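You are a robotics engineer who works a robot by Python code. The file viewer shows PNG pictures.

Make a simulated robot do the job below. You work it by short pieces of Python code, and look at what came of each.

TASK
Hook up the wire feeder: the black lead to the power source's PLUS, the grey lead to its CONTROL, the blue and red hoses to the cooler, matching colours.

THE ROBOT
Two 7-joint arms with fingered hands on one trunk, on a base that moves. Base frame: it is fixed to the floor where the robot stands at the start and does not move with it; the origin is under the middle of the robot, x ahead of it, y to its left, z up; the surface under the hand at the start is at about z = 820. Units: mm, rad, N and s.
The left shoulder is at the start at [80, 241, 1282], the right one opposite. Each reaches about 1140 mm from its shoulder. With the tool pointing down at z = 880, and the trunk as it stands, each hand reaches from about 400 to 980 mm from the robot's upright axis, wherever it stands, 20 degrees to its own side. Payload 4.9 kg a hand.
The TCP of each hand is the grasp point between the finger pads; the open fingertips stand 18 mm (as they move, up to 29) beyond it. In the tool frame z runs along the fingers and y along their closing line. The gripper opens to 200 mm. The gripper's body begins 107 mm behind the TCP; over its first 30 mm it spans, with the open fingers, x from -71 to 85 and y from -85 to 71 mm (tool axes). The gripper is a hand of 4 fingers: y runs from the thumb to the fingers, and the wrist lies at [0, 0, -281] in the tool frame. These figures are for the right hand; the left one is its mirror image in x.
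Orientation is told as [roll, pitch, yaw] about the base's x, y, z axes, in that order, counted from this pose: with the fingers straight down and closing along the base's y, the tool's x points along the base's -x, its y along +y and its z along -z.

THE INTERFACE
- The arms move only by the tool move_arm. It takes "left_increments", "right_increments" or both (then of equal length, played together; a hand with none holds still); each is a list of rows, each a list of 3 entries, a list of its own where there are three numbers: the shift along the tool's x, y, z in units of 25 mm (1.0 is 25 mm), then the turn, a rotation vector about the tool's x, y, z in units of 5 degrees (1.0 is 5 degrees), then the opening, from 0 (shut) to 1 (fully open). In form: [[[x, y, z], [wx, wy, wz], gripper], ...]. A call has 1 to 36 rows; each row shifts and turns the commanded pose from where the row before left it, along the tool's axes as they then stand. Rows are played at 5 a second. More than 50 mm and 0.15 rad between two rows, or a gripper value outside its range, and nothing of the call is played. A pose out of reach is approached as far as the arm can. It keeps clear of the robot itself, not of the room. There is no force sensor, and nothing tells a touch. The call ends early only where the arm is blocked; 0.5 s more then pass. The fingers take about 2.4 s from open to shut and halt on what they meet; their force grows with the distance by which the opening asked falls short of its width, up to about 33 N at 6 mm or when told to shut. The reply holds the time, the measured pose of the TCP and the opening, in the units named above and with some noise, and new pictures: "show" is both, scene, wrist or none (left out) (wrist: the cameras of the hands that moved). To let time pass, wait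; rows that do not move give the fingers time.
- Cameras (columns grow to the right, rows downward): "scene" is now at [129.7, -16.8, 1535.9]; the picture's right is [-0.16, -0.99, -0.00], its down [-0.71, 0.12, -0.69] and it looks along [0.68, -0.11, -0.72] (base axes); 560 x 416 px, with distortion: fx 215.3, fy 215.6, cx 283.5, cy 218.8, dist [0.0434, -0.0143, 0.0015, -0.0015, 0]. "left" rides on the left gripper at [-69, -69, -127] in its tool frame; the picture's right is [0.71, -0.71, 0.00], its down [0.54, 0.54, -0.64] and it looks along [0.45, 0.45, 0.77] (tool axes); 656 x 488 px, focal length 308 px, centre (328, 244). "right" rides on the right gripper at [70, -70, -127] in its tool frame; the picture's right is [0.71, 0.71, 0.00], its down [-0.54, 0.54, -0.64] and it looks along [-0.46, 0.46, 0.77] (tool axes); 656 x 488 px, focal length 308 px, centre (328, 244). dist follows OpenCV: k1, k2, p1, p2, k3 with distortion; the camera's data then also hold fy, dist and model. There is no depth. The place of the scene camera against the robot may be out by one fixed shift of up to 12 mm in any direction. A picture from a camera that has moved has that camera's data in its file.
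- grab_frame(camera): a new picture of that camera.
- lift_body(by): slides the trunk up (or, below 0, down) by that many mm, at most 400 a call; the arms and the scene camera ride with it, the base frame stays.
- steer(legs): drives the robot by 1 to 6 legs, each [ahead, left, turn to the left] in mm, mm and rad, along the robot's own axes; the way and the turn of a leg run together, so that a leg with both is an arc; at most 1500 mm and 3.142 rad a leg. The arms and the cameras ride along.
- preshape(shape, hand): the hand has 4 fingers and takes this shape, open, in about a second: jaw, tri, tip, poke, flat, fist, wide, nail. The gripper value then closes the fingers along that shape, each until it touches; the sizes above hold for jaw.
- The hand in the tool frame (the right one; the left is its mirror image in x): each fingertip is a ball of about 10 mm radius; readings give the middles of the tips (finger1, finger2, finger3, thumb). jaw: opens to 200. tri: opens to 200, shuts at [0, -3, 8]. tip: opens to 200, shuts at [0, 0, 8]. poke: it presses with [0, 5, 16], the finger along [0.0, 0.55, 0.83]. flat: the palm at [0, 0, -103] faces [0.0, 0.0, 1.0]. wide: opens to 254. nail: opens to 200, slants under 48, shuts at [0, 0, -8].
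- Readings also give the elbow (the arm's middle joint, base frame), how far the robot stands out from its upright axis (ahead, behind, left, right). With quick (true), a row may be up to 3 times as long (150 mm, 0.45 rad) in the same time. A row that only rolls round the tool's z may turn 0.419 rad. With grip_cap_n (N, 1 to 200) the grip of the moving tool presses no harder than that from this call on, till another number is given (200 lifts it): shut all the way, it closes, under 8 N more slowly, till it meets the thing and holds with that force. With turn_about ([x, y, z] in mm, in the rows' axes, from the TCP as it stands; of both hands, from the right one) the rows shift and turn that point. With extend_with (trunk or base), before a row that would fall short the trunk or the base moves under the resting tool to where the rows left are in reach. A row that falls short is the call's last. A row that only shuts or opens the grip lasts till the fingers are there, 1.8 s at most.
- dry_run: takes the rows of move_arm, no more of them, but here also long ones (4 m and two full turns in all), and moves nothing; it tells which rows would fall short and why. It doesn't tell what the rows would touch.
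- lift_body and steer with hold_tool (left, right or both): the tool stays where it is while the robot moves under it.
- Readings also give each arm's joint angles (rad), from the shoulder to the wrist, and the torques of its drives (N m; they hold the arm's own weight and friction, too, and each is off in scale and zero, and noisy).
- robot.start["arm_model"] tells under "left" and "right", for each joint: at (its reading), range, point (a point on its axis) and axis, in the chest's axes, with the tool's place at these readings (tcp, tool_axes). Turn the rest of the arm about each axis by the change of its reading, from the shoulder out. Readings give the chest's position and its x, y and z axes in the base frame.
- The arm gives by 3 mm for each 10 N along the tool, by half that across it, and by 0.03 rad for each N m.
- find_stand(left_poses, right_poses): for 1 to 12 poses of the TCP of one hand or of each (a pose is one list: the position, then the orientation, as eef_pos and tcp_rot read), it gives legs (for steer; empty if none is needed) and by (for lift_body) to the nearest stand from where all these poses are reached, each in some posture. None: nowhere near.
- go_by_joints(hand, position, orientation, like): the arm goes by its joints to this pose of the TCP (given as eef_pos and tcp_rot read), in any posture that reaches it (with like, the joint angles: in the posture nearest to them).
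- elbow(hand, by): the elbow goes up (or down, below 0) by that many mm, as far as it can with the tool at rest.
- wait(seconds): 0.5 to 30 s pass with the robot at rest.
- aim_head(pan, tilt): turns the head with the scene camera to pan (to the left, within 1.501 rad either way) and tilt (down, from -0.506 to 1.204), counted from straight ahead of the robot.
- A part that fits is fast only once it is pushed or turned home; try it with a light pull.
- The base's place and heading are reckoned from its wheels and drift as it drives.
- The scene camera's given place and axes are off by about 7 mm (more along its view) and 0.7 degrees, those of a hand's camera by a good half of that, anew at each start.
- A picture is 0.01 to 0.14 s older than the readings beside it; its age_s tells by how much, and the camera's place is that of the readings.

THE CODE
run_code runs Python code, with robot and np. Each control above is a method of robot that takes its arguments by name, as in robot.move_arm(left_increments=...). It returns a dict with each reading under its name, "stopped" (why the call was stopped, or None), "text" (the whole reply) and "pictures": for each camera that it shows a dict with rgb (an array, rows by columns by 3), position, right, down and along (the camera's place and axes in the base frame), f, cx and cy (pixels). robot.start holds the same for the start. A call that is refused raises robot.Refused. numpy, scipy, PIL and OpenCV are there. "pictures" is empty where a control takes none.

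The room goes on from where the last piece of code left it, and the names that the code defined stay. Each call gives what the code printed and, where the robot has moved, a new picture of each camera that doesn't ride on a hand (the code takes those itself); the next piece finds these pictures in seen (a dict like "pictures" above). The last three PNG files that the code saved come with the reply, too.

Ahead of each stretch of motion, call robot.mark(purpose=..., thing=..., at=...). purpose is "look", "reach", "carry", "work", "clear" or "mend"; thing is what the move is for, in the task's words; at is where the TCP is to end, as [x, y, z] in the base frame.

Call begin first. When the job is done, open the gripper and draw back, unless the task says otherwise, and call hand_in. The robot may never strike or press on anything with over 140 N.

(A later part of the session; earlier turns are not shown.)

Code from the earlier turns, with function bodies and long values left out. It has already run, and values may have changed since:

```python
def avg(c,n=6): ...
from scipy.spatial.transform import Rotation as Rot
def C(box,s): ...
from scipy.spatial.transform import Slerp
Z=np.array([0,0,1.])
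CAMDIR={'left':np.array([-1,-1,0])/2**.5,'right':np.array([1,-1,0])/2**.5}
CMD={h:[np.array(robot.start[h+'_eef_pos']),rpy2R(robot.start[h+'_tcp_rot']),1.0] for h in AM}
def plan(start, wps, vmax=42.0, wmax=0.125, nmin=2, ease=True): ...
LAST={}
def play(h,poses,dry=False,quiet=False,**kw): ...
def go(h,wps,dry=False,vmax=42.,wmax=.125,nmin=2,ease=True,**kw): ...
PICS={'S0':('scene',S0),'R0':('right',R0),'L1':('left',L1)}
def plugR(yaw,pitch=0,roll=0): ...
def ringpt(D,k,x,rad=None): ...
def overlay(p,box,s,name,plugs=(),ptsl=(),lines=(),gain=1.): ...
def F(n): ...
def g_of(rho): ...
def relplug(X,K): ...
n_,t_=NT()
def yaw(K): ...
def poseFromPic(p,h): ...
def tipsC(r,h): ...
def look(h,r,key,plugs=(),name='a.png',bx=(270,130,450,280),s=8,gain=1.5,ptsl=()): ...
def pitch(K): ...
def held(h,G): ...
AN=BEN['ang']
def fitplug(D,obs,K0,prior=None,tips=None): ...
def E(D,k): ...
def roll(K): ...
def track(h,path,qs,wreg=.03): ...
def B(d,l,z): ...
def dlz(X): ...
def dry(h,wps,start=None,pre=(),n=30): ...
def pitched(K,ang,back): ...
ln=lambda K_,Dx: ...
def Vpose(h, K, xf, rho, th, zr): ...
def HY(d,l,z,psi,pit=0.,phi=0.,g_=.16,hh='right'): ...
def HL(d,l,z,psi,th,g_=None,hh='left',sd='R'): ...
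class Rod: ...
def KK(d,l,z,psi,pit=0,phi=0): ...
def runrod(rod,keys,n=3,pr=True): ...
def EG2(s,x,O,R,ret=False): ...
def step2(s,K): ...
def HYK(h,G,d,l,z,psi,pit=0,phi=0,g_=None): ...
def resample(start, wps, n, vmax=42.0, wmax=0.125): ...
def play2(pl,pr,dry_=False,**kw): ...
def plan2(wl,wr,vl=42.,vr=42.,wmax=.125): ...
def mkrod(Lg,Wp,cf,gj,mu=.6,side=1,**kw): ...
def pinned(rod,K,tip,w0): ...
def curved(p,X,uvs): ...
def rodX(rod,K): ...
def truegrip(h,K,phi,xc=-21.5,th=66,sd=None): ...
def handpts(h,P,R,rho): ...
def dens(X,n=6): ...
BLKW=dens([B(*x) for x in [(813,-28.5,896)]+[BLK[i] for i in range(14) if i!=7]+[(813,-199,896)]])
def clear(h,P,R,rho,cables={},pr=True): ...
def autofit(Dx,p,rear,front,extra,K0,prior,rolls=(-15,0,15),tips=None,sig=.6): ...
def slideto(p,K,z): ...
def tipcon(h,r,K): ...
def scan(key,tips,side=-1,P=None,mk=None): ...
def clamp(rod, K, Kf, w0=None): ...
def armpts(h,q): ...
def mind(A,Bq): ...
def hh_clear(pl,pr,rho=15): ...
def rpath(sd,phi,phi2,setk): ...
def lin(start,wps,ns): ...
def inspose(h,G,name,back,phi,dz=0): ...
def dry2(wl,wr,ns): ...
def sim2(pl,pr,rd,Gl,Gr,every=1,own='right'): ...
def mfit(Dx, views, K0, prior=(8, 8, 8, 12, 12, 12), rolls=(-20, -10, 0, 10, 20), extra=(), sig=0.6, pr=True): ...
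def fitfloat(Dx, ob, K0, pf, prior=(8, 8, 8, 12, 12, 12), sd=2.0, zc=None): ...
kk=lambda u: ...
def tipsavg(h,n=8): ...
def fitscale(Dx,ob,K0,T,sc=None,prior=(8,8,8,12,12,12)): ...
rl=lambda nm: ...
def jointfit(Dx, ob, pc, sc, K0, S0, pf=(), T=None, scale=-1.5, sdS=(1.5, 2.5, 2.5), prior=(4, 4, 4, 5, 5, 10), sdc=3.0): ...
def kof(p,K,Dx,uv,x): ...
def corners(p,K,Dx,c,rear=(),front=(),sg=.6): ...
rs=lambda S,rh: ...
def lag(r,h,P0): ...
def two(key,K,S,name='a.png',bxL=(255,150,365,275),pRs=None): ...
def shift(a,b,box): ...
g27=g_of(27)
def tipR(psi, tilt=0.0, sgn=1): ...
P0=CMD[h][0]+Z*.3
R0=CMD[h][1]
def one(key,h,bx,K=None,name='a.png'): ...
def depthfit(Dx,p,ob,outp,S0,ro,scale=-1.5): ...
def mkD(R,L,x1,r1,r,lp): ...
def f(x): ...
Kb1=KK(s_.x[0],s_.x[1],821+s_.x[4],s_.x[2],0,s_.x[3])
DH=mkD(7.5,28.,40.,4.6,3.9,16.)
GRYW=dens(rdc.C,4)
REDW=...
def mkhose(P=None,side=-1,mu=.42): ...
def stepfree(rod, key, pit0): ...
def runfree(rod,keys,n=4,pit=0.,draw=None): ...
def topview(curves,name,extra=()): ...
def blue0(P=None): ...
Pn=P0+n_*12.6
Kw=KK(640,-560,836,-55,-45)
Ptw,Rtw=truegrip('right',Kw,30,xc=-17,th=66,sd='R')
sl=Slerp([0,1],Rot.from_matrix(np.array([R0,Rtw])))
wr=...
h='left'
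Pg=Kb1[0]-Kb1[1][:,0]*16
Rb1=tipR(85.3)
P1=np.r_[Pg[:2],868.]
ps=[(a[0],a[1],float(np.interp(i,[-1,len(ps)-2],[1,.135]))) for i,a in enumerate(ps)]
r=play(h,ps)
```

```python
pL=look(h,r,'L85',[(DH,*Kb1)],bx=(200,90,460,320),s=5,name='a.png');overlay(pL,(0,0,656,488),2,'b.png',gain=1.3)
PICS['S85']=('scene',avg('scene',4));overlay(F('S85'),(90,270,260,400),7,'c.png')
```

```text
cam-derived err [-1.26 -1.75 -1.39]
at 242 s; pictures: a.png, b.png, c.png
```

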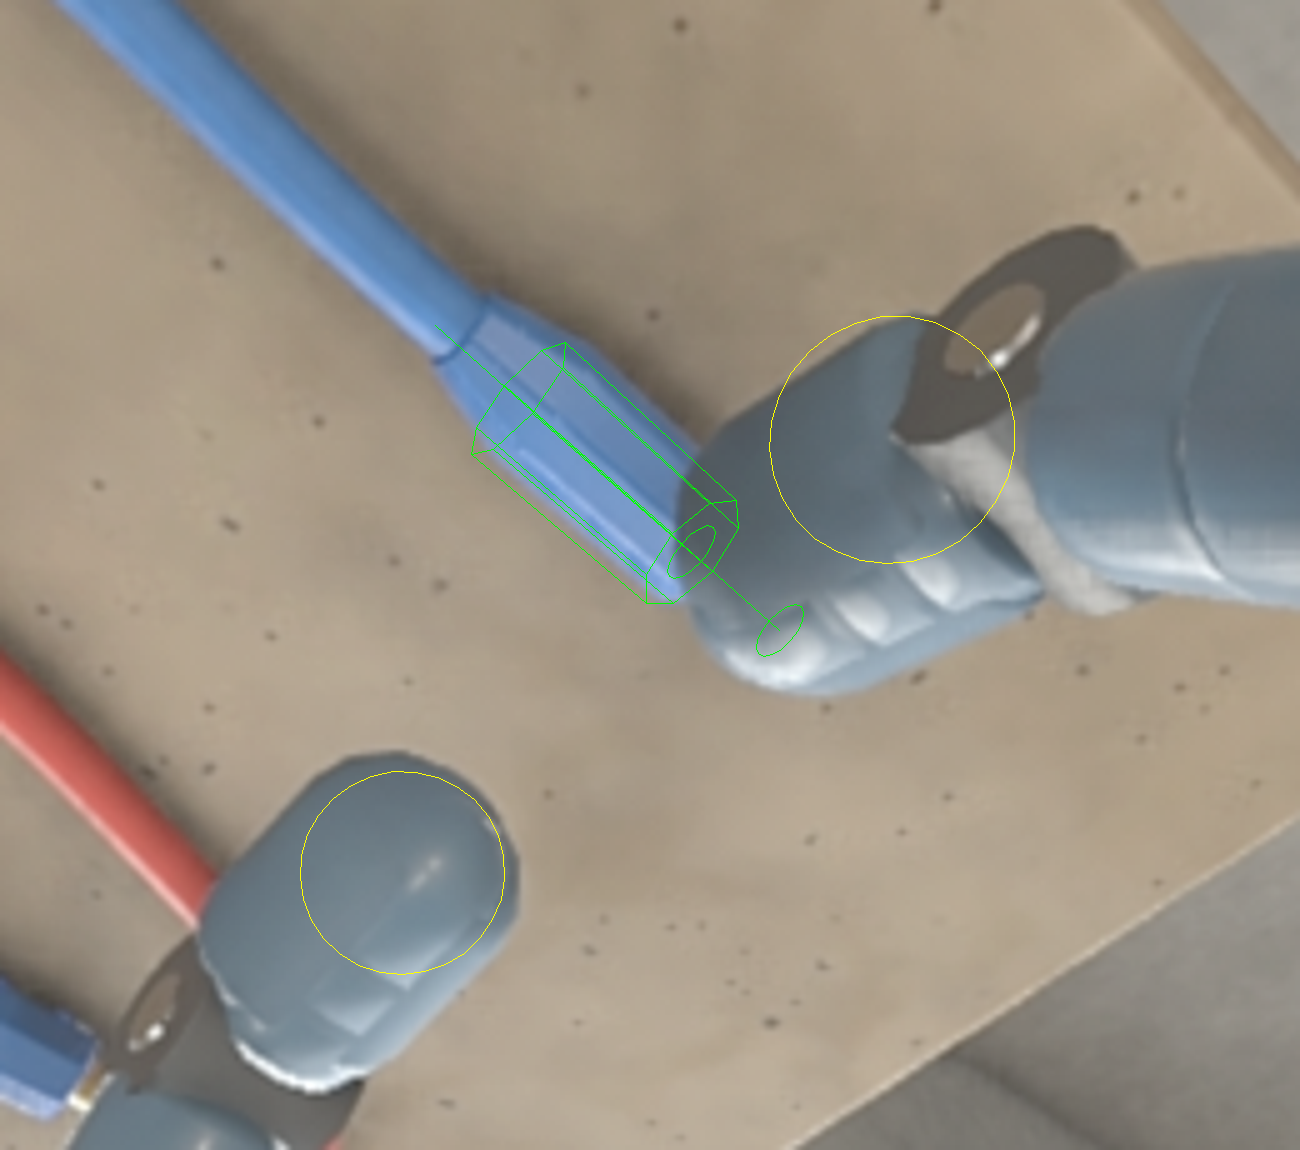

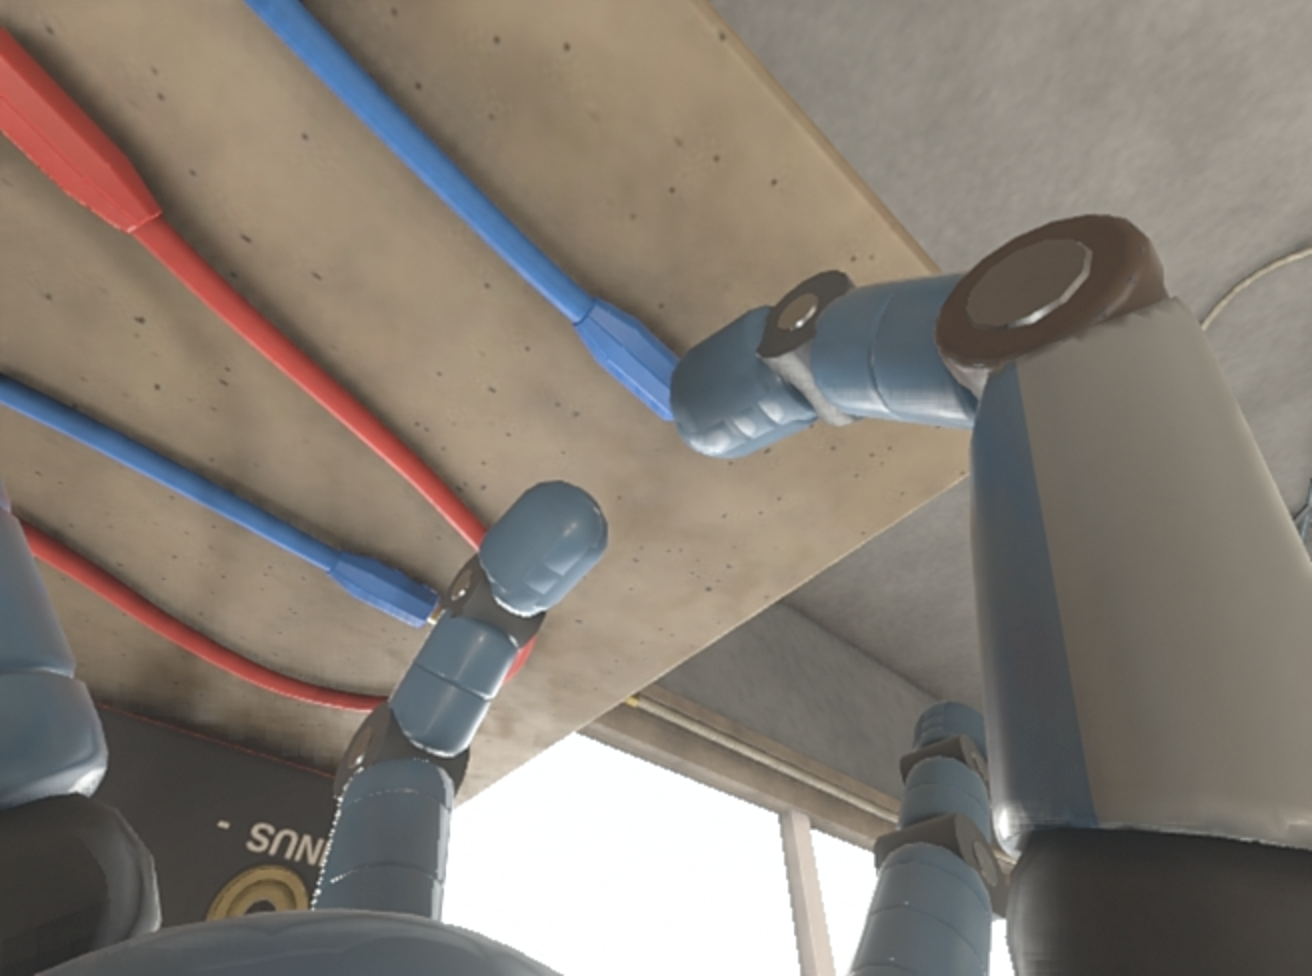

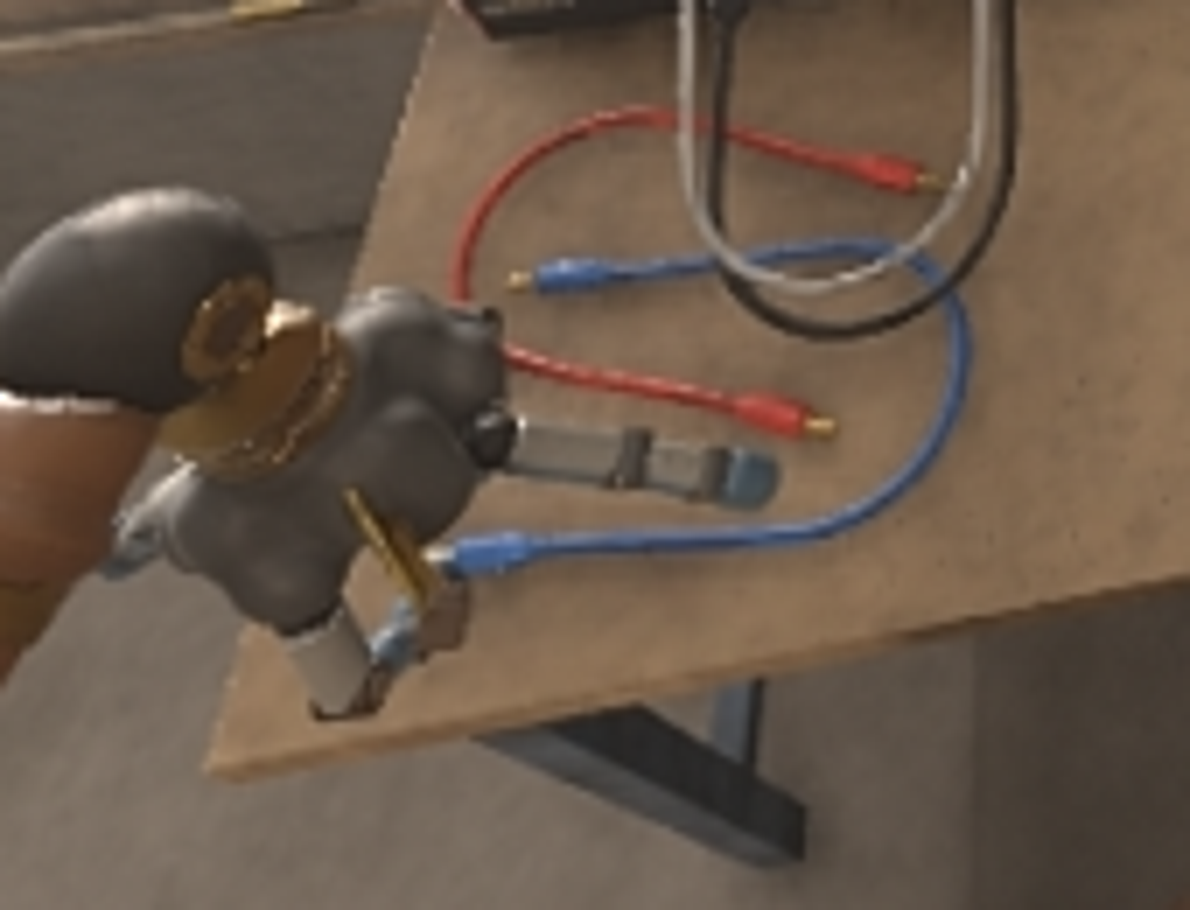

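```python
c=C((200,90,460,320),5)
ob=[(pL,ringpt(DH,6,-28),c(492,452),.8),(pL,ringpt(DH,7,-28),c(520,452),.6),(pL,ringpt(DH,1,-28),c(588,362),1.),(pL,ringpt(DH,6,-40,4.6),c(435,365),.6),(pL,ringpt(DH,2,-40,4.6),c(495,293),.6),
    (pL,E(DH,6),c(520,482),.3),(pL,E(DH,6),c(640,590),.3),(pL,E(DH,2),c(620,378),.3),(pL,E(DH,2),c(695,442),.3),(pL,E(DH,7),c(640,555),.4),(pL,ringpt(DH,6,0),c(660,603),.8)]
Kb=fitplug(DH,ob,Kb1,prior=[5,5,1.2,2,1,3]);print(dlz(Kb[0]),yaw(Kb)-AN)
overlay(pL,(270,135,360,225),12,'a.png',[(DH,*Kb)],lines=ln(Kb,DH),gain=1.3)
for k in ('L85','L84'): print(k,np.mean([poseFromPic(avg('left',1),'left')[0]-CMD['left'][0] for _ in range(3)],0))
```

```text
fit d [ 2.06  0.97 -0.27 -2.16  0.41 -1.28] sd [0.34 0.39 0.85 1.31 0.89 0.51] res [ 0.5  1.3 -0.1 -0.2  0.3  1.6 -1.1 -0.7 -1.  -0.5 -1.  -1.9 -1.6  2.6  1.5  1.1  1.1] yaw,pitch 97.1 -0.4
[512.65  91.43 828.05] 83.99416160008354
L85 [-1.26 -1.75 -1.39]
L84 [-1.26 -1.75 -1.39]
at 242 s; pictures: a.png
```

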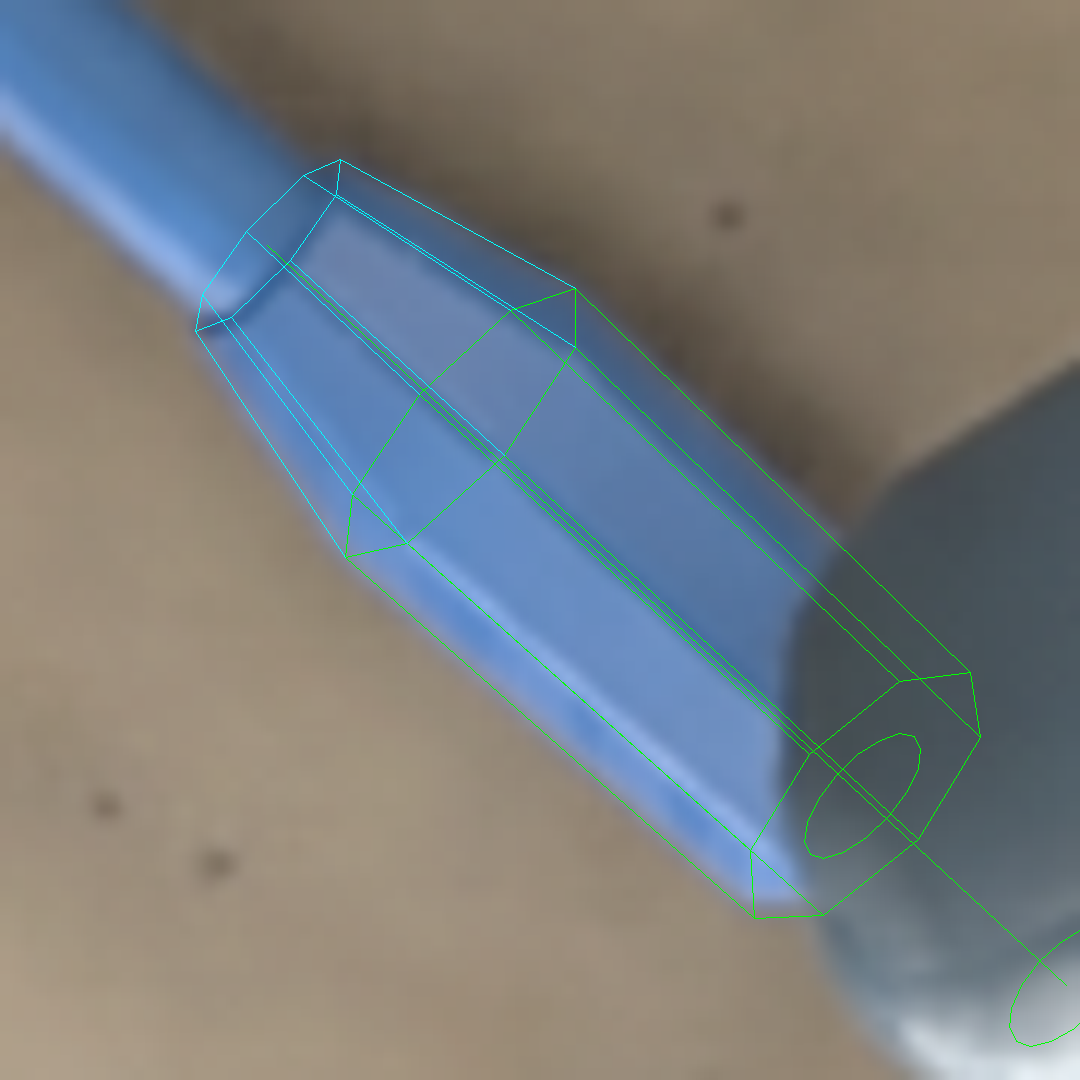

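```python
Pg=Kb[0]-plugR(AN+84.5)[:,0]*15;Rb1=tipR(87)
r=go(h,[(np.r_[Pg[:2],850.],Rb1,.135),(np.r_[Pg[:2],831.],Rb1,.135)],vmax=10)
r=play(h,[(np.r_[Pg[:2],z],Rb1,.135) for z in (828.5,826,824.5,824.5)])
```

```text
left t 243.5 stopped None pos [474.6 189.4 831.7] err [-2.28 -1.78  0.7 ] rot err deg [ 0.06 -0.34  0.16] w 27.3
  q [-1.222, -0.724, 1.042, 2.039, 0.607, -1.604, 0.293] elbow [55.7, 213.0, 1131.4] chest z 1481.1
  tips [[-146.3, 0.4, -12.8], [0.4, 22.6, -8.1], [146.9, -0.4, -13.0], [0.2, -23.1, -8.5]]
left t 244.8 stopped None pos [475.5 189.6 823.5] err [-1.38 -1.58 -1.  ] rot err deg [ 0.06 -0.34  0.16] w 27.3
  q [-1.222, -0.719, 1.035, 2.021, 0.6, -1.588, 0.288] elbow [56.5, 210.9, 1128.2] chest z 1481.1
  tips [[-146.3, 0.4, -12.8], [0.4, 22.6, -8.1], [146.9, -0.4, -13.0], [0.2, -23.1, -8.5]]
at 245 s; pictures: scene
```

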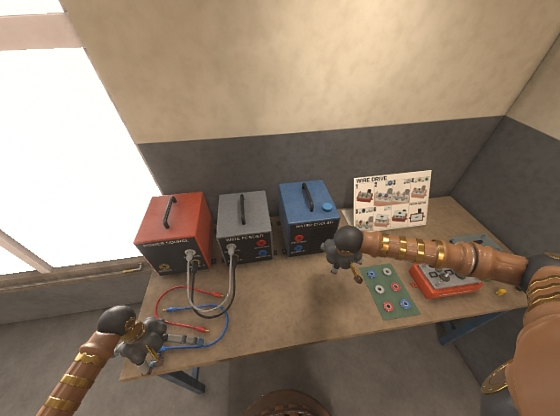

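```python
pL=look(h,r,'L86',[(DH,*Kb)],bx=(240,160,420,320),s=6,name='a.png');print(LAST['r']['left_joint torques'])
```

```text
cam-derived err [-2.1  -1.6  -1.54]
[0.89, -10.94, 7.76, 10.3, 0.1, -0.02, 0.03]
at 245 s; pictures: a.png
```

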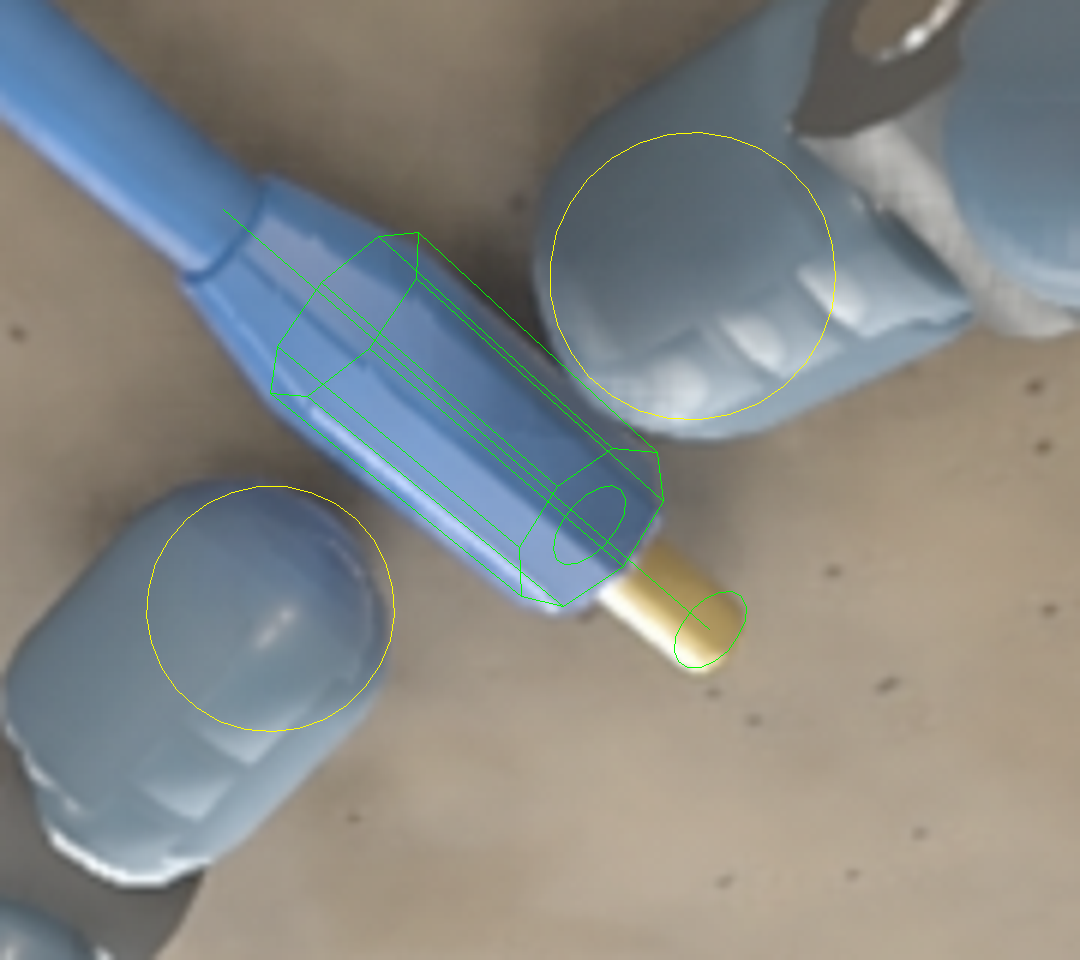

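```python
r=play(h,[(np.r_[Pg[:2],z],Rb1,.135) for z in (823,822,822)]);print(r['left_joint torques'])
```

```text
left t 245.9 stopped None pos [475.1 190.  820.3] err [-1.78 -1.18 -1.7 ] rot err deg [ 0.06 -0.34  0.16] w 27.3
  q [-1.22, -0.719, 1.033, 2.016, 0.599, -1.585, 0.286] elbow [56.5, 210.9, 1128.2] chest z 1481.1
  tips [[-146.3, 0.4, -12.8], [0.4, 22.6, -8.1], [146.9, -0.4, -13.0], [0.2, -23.1, -8.5]]
[0.74, -11.03, 7.38, 10.52, 0.28, -0.06, 0.17]
at 246 s; pictures: scene
```

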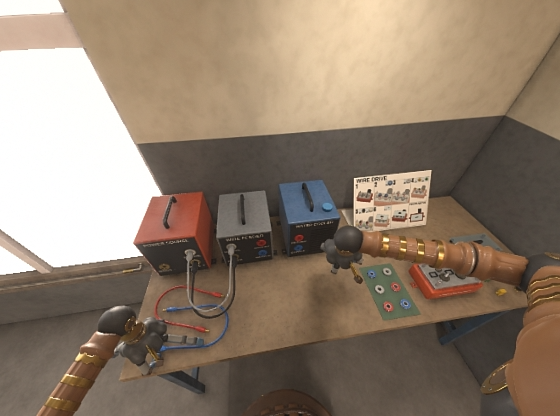

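```python
r=play(h,[(np.r_[Pg[:2],z],Rb1,.135) for z in (820.7,819.7,819.7)]);print(r['left_joint torques'])
```

```text
left t 246.6 stopped None pos [476.6 191.8 821.6] err [-0.28  0.62  1.9 ] rot err deg [ 0.17 -0.32  0.16] w 27.8
  q [-1.225, -0.716, 1.037, 2.011, 0.599, -1.587, 0.284] elbow [58.1, 211.1, 1127.2] chest z 1480.1
  tips [[-146.3, 0.4, -12.8], [0.4, 22.6, -8.1], [146.9, -0.4, -13.0], [0.2, -23.1, -8.5]]
[-0.54, -9.54, 6.88, 9.07, 0.12, 0.35, -0.01]
at 247 s; pictures: scene
```

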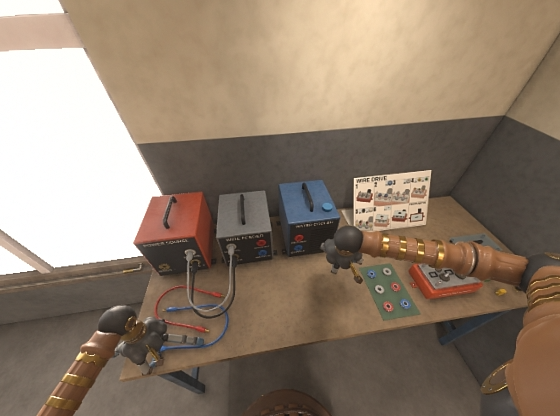

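```python
Pq=CMD[h][0].copy()
r=play(h,[(Pq,Rb1,0.)],grip_cap_n=5);print(r['left_joint torques'])
robot.mark(purpose='carry',thing='blue hose',at=[float(x) for x in B(500,-320,880)])
r=play(h,[(Pq+Z*z,Rb1,0.) for z in (6,14,22)])
```

```text
left t 247.3 stopped None pos [477.  191.7 821.2] err [0.12 0.52 1.5 ] rot err deg [ 0.15 -0.21  0.1 ] w 15.2
  q [-1.225, -0.716, 1.037, 2.011, 0.597, -1.587, 0.284] elbow [59.8, 208.2, 1127.9] chest z 1480.0
  tips [[-146.3, 0.4, -12.8], [-0.1, 16.2, -9.2], [146.9, -0.4, -13.0], [0.4, -16.1, -8.9]]
[0.15, -11.24, 6.0, 8.39, 0.25, 0.01, 0.13]
left t 248.4 stopped None pos [476.1 191.2 839.6] err [-0.78  0.02 -2.1 ] rot err deg [ 0.15 -0.21  0.16] w 12.5
  q [-1.232, -0.73, 1.061, 2.049, 0.618, -1.621, 0.297] elbow [59.1, 215.7, 1132.4] chest z 1478.9
  tips [[-127.4, 0.6, 0.0], [0.5, 15.2, -9.4], [126.4, 0.3, 0.6], [-0.2, -14.2, -8.1]]
at 248 s; pictures: scene
```

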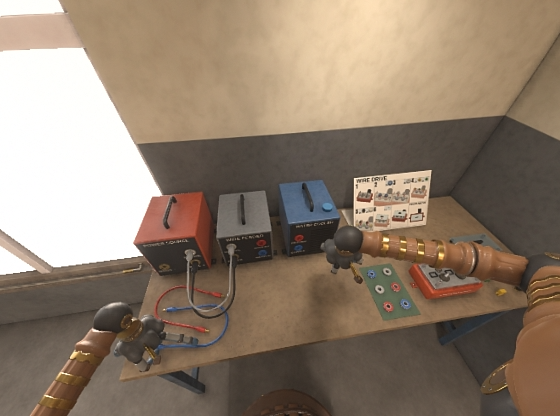

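```python
Gb=(Rb1.T@(Kb[0]-Pq-Z*1.3),Rb1.T@Kb[1])
pL=look(h,r,'L87',[(DH,*held(h,Gb))],bx=(240,160,420,320),s=6,name='a.png');overlay(pL,(0,0,656,488),2,'b.png',gain=1.3)
```

```text
cam-derived err [ 0.3   0.57 -1.72]
at 248 s; pictures: a.png, b.png
```

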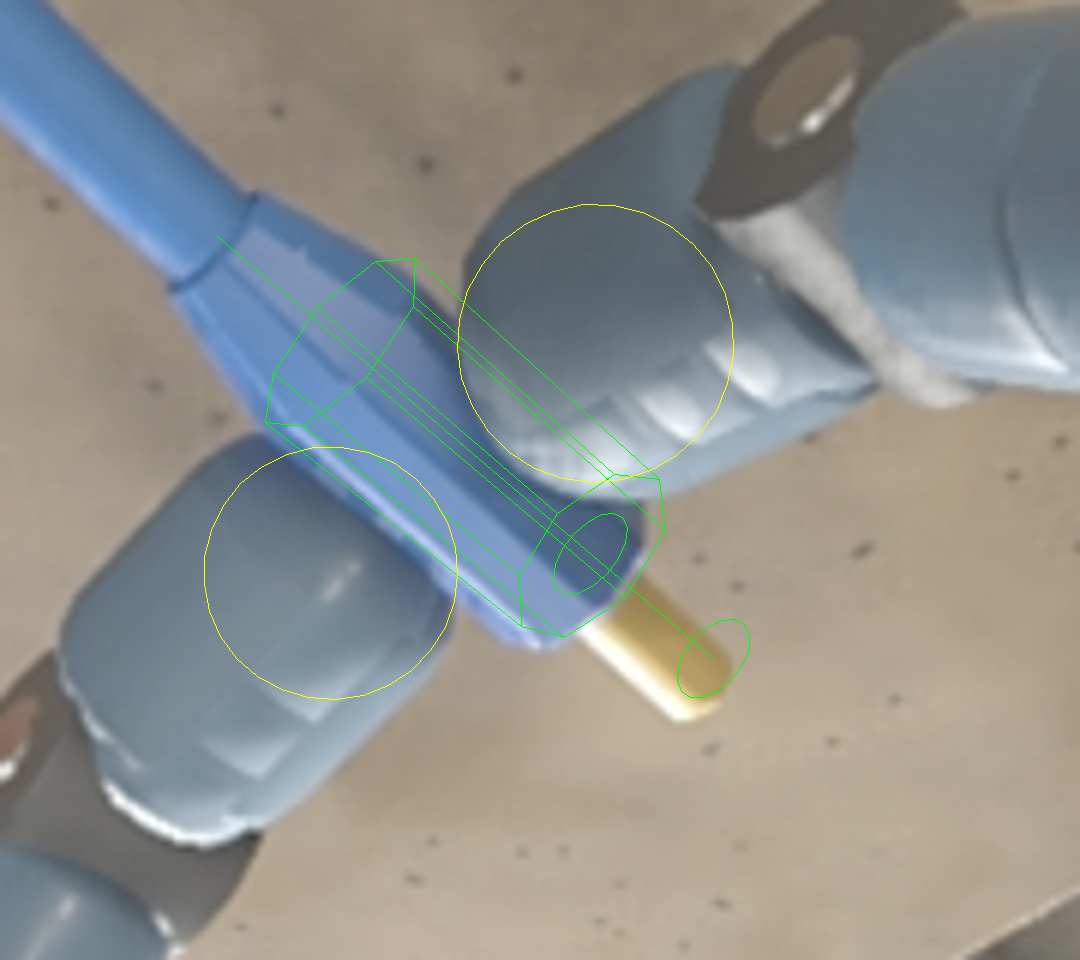

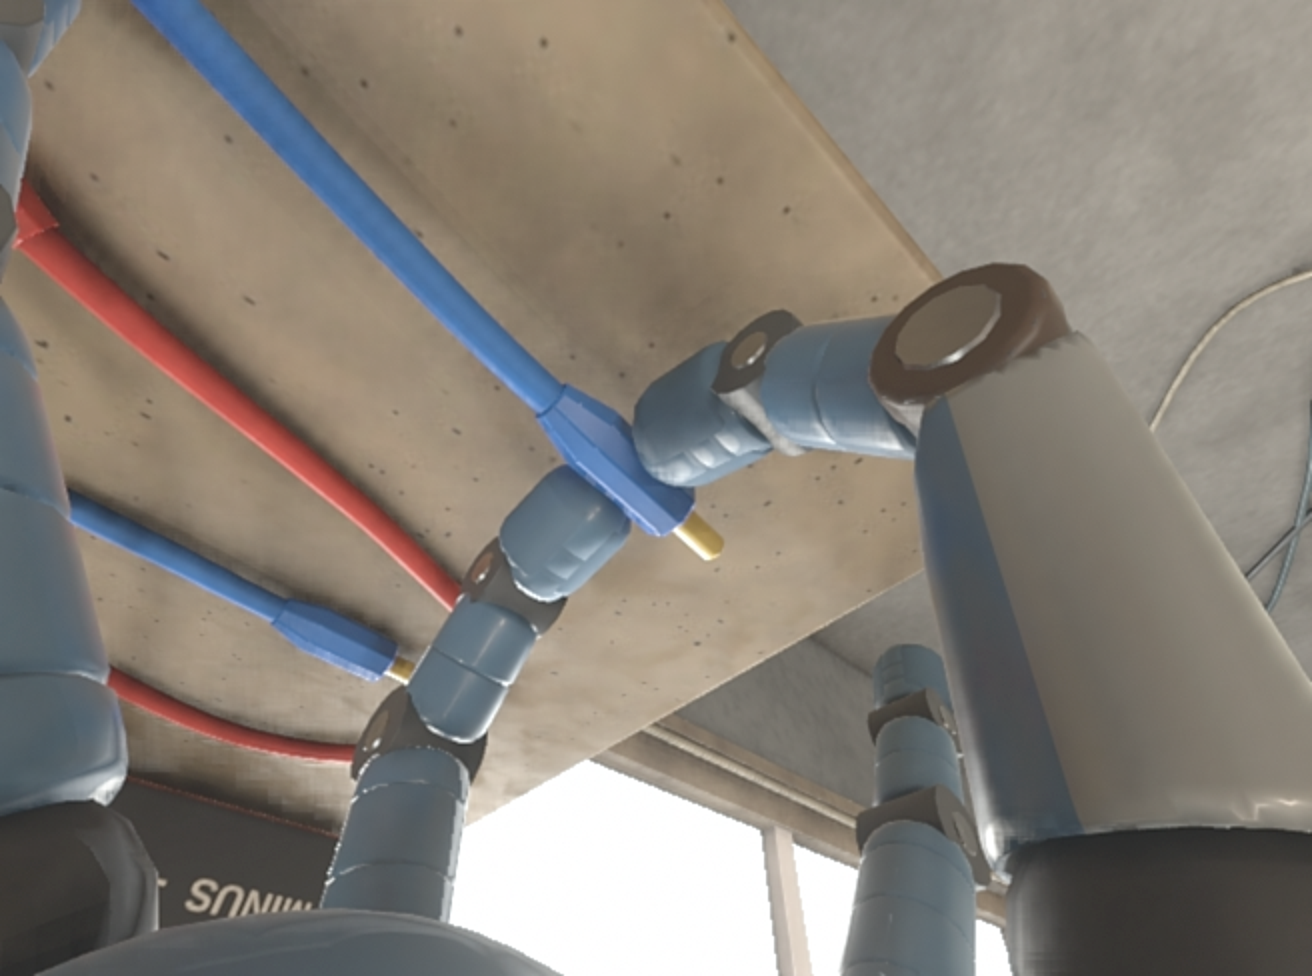

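```python
c=C((240,160,420,320),6);K0=pitched(held(h,Gb),10,15)
ob=[(pL,ringpt(DH,6,-28),c(262,420),1.),(pL,ringpt(DH,7,-28),c(305,425),.8),(pL,ringpt(DH,6,-40,4.6),c(170,292),.6),(pL,ringpt(DH,2,-40,4.6),c(258,192),.6),(pL,ringpt(DH,2,-28),c(398,272),1.),
    (pL,E(DH,6),c(300,458),.3),(pL,E(DH,6),c(490,628),.3),(pL,E(DH,2),c(440,305),.4),(pL,E(DH,7),c(480,585),.4),(pL,ringpt(DH,7,0),c(548,648),.8),(pL,ringpt(DH,1,0),c(647,545),.8),(pL,np.array([16.,0,0]),c(697,687),.7),(pL,E(DH,0),c(540,540),.6)]
Kb2=fitplug(DH,ob,K0,prior=[3,1.,3,4,10,4]);print(dlz(Kb2[0]),yaw(Kb2)-AN,pitch(Kb2),roll(Kb2));print(relplug(tipsC(r,h),Kb2).round(1))
overlay(pL,(255,180,375,295),9,'a.png',[(DH,*Kb2)],lines=ln(Kb2,DH),gain=1.3)
```

```text
fit d [ 1.25 -2.83 -4.28 -4.06  4.66  0.5 ] sd [0.31 0.38 0.66 1.23 1.13 0.58] res [-0.3  1.1 -2.  -0.5 -0.1 -0.4  1.2 -0.4  1.4 -0.4  1.5 -0.2 -0.9  0.2  0.6  0.   0.6 -0.6  0.7 -0.5  0.1] yaw,pitch 97.6 4.9
[515.68  92.86 847.41] 84.45093254935784 4.912923711233026 -5.437894593227987
[[-143.9   -4.     6.3]
 [ -15.2  -12.7    3.8]
 [ 108.6    9.6  -14.8]
 [ -17.3   16.6    5.5]]
at 248 s; pictures: a.png
```

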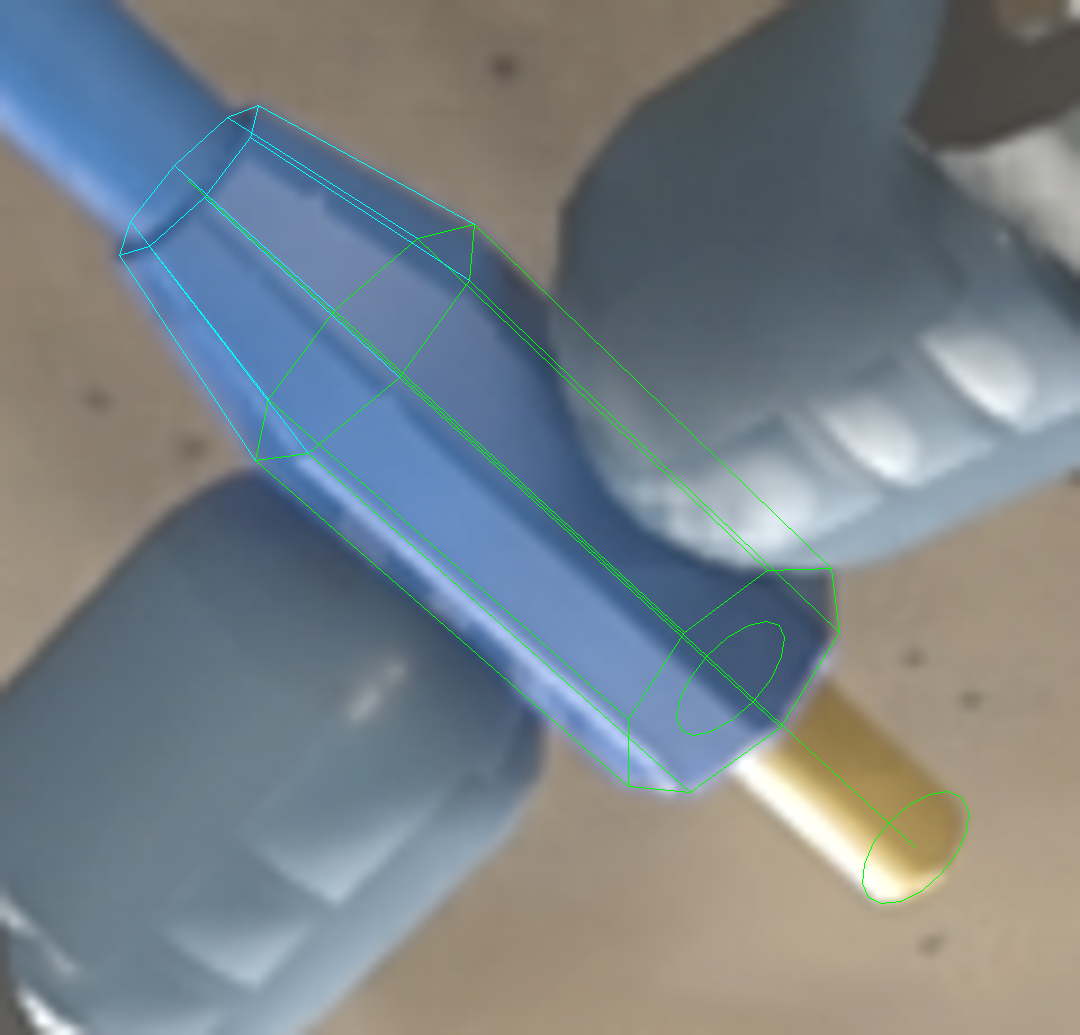

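```python
def nailpts(h,P,R):
    pts=[]
    for ax,J in [(a,[(15,-9,10),(41,-20,11),(63,-50,12),(58,-107,14)]) for a in ([0,1],[0,-1])]+[(a,[(130,0,10),(116,-27,11),(97,-58,12),(58,-107,14)]) for a in ([1,0],[-1,0])]:
        for (r0,z0,a0),(r1,z1,a1) in zip(J[:-1],J[1:]):
            for t in (0,.33,.66): pts.append([ax[0]*(r0+(r1-r0)*t),ax[1]*(r0+(r1-r0)*t),z0+(z1-z0)*t,a0+(a1-a0)*t])
        pts.append([ax[0]*46,ax[1]*46,-126,26])
    cd=CAMDIR[h];pts+=[[0,0,-140,42],[0,0,-185,40],[0,0,-230,36],[0,0,-281,44],[*(cd*104)[:2],-133,20],[*(cd*75)[:2],-145,12],[*(cd*118)[:2],-150,14]]
    pts=np.array(pts);return P+pts[:,:3]@R.T,pts[:,3]
def nclear(h,P,R,cab):
    X,rad=nailpts(h,P,R);o={'bench':round((X[:,2]-rad).min()-821)}
    for k,Cc in cab.items(): o[k]=round((np.linalg.norm(X[:,None]-Cc[None],axis=2).min(1)-rad-4.5).min())
    return o
def NP(d,l,z,psi,tilt=0.,sgn=1): R=tipR(psi,tilt,sgn);return (B(d,l,z)+R[:,2]*7.5,R,0.)
# where the loops really are
ps_=F('S85');overlay(ps_,(170,240,260,340),10,'b.png',lines=list(zip(BLKW[:-1],BLKW[1:]))+list(zip(GRYW[:-1],GRYW[1:])))
for keys in ([(511,76,828.5,85),(511,76,848,86),(492,0,852,88),(474,-100,855,90),(472,-210,858,88),(485,-330,865,82)],
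             [(511,76,828.5,85),(511,76,848,86),(495,0,852,84),(476,-100,855,80),(472,-210,858,76),(485,-330,865,70)],
             [(511,76,828.5,85),(511,76,848,86),(495,0,852,80),(478,-100,855,72),(472,-210,858,66),(485,-330,865,62)]):
    rd=blue0();cs=[dlz(rd.X)];runfree(rd,keys,n=5,draw=cs)
    print([min(nclear('left',*NP(*(np.array(a)*(1-t)+np.array(b)*t))[:2],{'l':np.r_[BLKW,GRYW]})['l'] for t in (0,.25,.5,.75)) for a,b in zip(keys[1:-1],keys[2:])])
    if keys[2][3]==84: topview(cs,'a.png',[(dlz(REDW),(220,0,0))])
```

```text
(511, 76, 848, 86) pitch 11 free [657.  79. 829.] head 86 pitch 2 roll 0 M [-0.  0. -0.] other 20 loops 40 min d 497
(492, 0, 852, 88) pitch 13 free [650.  65. 829.] head 91 pitch 2 roll 1 M [0.   0.   0.01] other 8 loops 41 min d 491
(474, -100, 855, 90) pitch 15 free [623.  11. 829.] head 100 pitch 2 roll 1 M [0.   0.   0.03] other -1 loops 37 min d 474
(472, -210, 858, 88) pitch 15 free [595. -94. 829.] head 106 pitch 2 roll 1 M [ 0.   -0.    0.03] other 12 loops 33 min d 471
(485, -330, 865, 82) pitch 19 free [ 585. -225.  829.] head 108 pitch 2 roll 1 M [0.   0.   0.03] other 38 loops 36 min d 481
[62, 25, 25, 59]
(511, 76, 848, 86) pitch 11 free [657.  79. 829.] head 86 pitch 2 roll 0 M [-0.  0. -0.] other 20 loops 40 min d 497
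(495, 0, 852, 84) pitch 13 free [649.  64. 829.] head 90 pitch 2 roll 1 M [0.   0.   0.01] other 11 loops 41 min d 491
(476, -100, 855, 80) pitch 14 free [618.  -5. 829.] head 97 pitch 2 roll 1 M [ 0.   -0.    0.03] other 6 loops 36 min d 470
(472, -210, 858, 76) pitch 16 free [ 589. -120.  829.] head 100 pitch 2 roll 1 M [0.   0.   0.03] other 24 loops 33 min d 462
(485, -330, 865, 70) pitch 19 free [ 579. -252.  829.] head 101 pitch 2 roll 1 M [0.   0.   0.02] other 48 loops 36 min d 466
[62, 21, 22, 50]
(511, 76, 848, 86) pitch 11 free [657.  79. 829.] head 86 pitch 2 roll 0 M [-0.  0. -0.] other 20 loops 40 min d 497
(495, 0, 852, 80) pitch 13 free [649.  63. 829.] head 89 pitch 2 roll 1 M [ 0.   -0.    0.01] other 16 loops 41 min d 487
(478, -100, 855, 72) pitch 15 free [613. -19. 829.] head 94 pitch 2 roll 1 M [0.   0.   0.03] other 13 loops 34 min d 464
(472, -210, 858, 66) pitch 15 free [ 584. -139.  829.] head 94 pitch 2 roll 1 M [ 0.   -0.    0.02] other 26 loops 33 min d 448
(485, -330, 865, 62) pitch 19 free [ 573. -270.  829.] head 95 pitch 2 roll 1 M [0.   0.   0.01] other 60 loops 35 min d 447
[60, 20, 22, 33]
at 248 s; pictures: b.png, a.png
```

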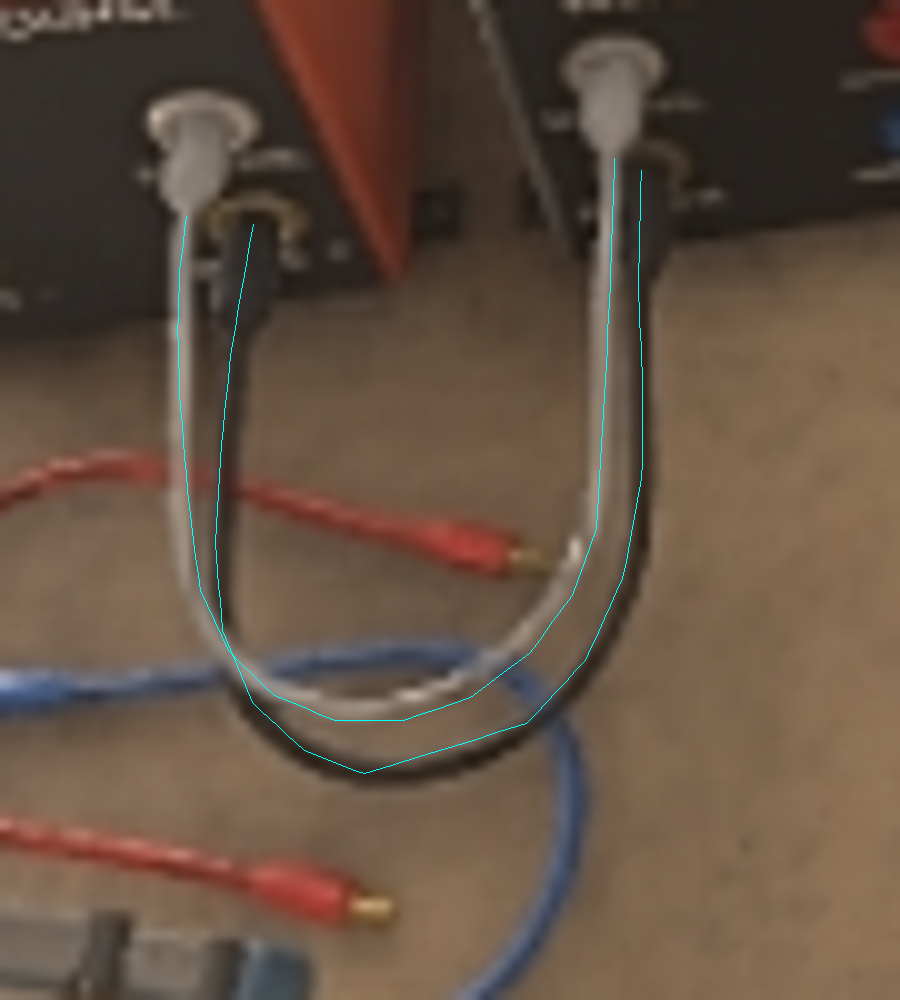

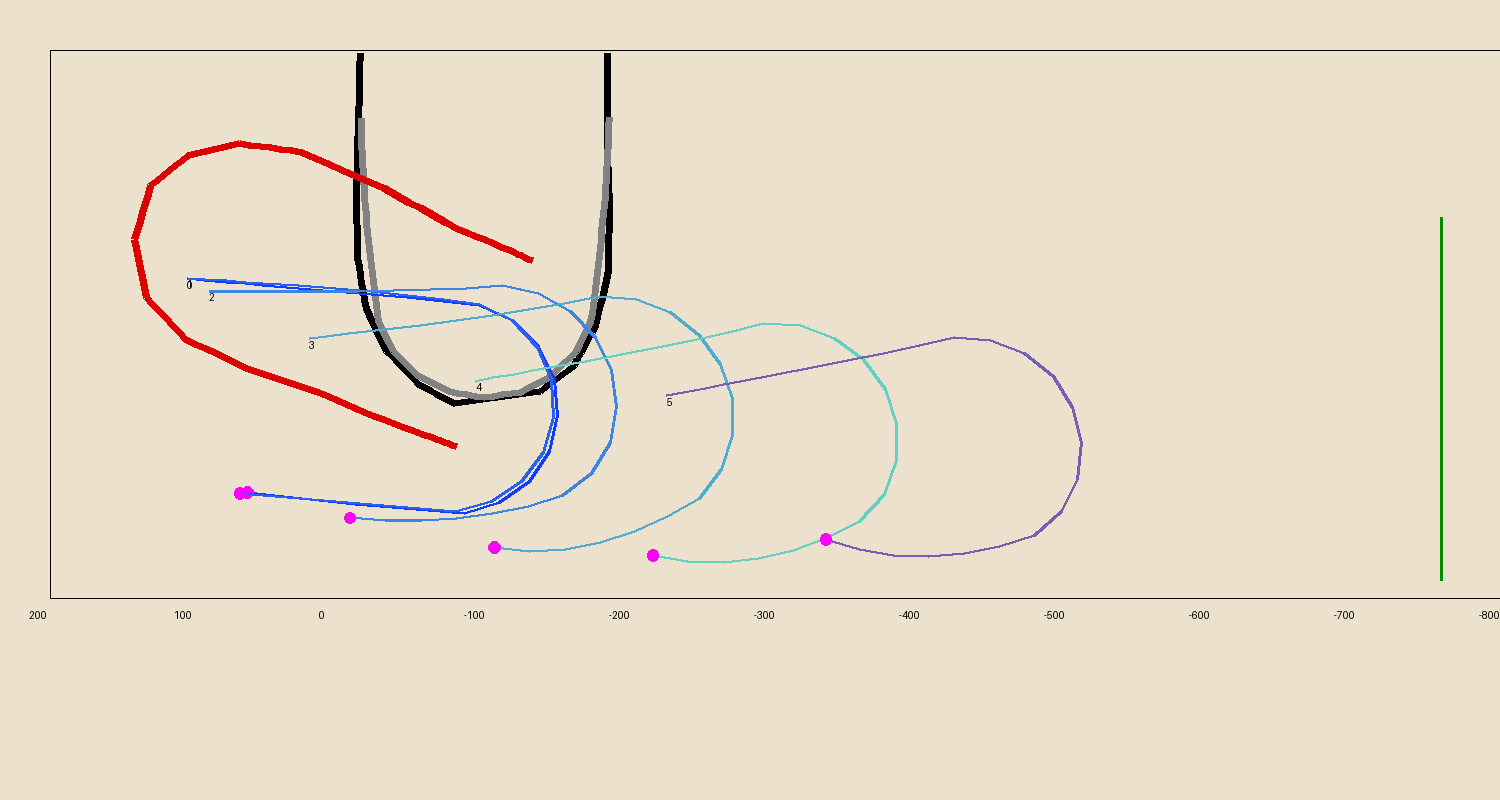

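```python
keysA=[(511,76,828.5,85),(511,76,848,86),(495,0,852,80),(478,-100,855,72),(472,-210,858,66),(490,-340,868,62)]
keysB=[(490,-340,868,62),(505,-410,930,50),(520,-410,1030,35),(535,-370,1130,25),(550,-330,1210,20),(560,-300,1260,20),(560,-290,1290,20)]
rd=blue0();cs=[];pit=runfree(rd,keysA,n=4);import copy;rdA=copy.deepcopy(rd);runfree(rd,keysB,n=4,pit=pit,draw=cs);topview(cs,'a.png',[(dlz(REDW),(220,0,0))])
wA=[NP(*k) for k in keysA[2:]];wB=[NP(*k) for k in keysB[1:]]
ps=dry('left',wA+wB,n=36);tr=track('left',[x[:2] for x in ps],np.array(LAST['r']['left_joint angles']))
for x,t in list(zip(ps,tr))[::4]: print(dlz(x[0]).round(),t[0].round(2),round(t[1],2),round(t[2],1),dlz(t[3]).round())
```

```text
(511, 76, 848, 86) pitch 11 free [657.  79. 829.] head 86 pitch 2 roll 0 M [-0. -0. -0.] other 20 loops 40 min d 498
(495, 0, 852, 80) pitch 12 free [648.  63. 829.] head 89 pitch 2 roll 1 M [ 0.   -0.    0.01] other 16 loops 41 min d 487
(478, -100, 855, 72) pitch 15 free [613. -19. 829.] head 94 pitch 2 roll 1 M [0.   0.   0.03] other 13 loops 34 min d 464
(472, -210, 858, 66) pitch 15 free [ 584. -139.  829.] head 94 pitch 2 roll 1 M [ 0.   -0.    0.02] other 27 loops 33 min d 448
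(490, -340, 868, 62) pitch 19 free [ 575. -281.  829.] head 95 pitch 2 roll 1 M [0.   0.   0.01] other 68 loops 37 min d 451
(505, -410, 930, 50) pitch 41 free [ 580. -332.  829.] head 94 pitch 2 roll 4 M [ 0.01 -0.    0.01] other 156 loops 110 min d 452
(520, -410, 1030, 35) pitch 67 free [ 697. -385.  828.] head 57 pitch -1 roll 18 M [0.01 0.   0.01] other 186 loops 143 min d 462
(535, -370, 1130, 25) pitch 84 free [ 725. -558.  828.] head -29 pitch -0 roll 72 M [ 0.01  0.   -0.  ] other 275 loops 209 min d 499
(550, -330, 1210, 20) pitch 92 free [ 675. -531.  829.] head -59 pitch -15 roll 91 M [ 0.    0.   -0.01] other 219 loops 138 min d 542
(560, -300, 1260, 20) pitch 92 free [ 642. -485.  832.] head -67 pitch -29 roll 91 M [ 0.    0.   -0.01] other 208 loops 116 min d 550
(560, -290, 1290, 20) pitch 92 free [ 625. -452.  833.] head -70 pitch -38 roll 91 M [-0.    0.   -0.01] other 208 loops 114 min d 549
22 ['every row is in reach']
[502.  36. 843.] [-1.25 -0.72  1.    2.09  0.59 -1.64  0.32] 0.37 0.0 [ 117.  189. 1130.]
[ 475. -128.  848.] [-1.53 -0.68  0.86  2.19  0.5  -1.69  0.52] 0.31 0.0 [ 190.  174. 1115.]
[ 481. -293.  855.] [-1.54 -0.24  0.81  2.08  0.18 -1.9   0.35] 0.11 0.2 [ 197.   -6. 1040.]
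[ 509. -411.  941.] [-1.87  0.47  1.41  1.97 -0.51 -2.01 -0.5 ] 0.0 9.2 [ 147. -296. 1085.]
[ 531. -381. 1099.] [-1.65  1.7   1.91  2.16 -1.49 -1.22 -1.61] 0.22 0.1 [ 173. -533. 1525.]
[ 559. -304. 1244.] [-1.57  1.82  1.6   2.24 -1.75 -1.39 -1.87] 0.3 0.0 [ 211. -519. 1592.]
at 248 s; pictures: scene, a.png
```

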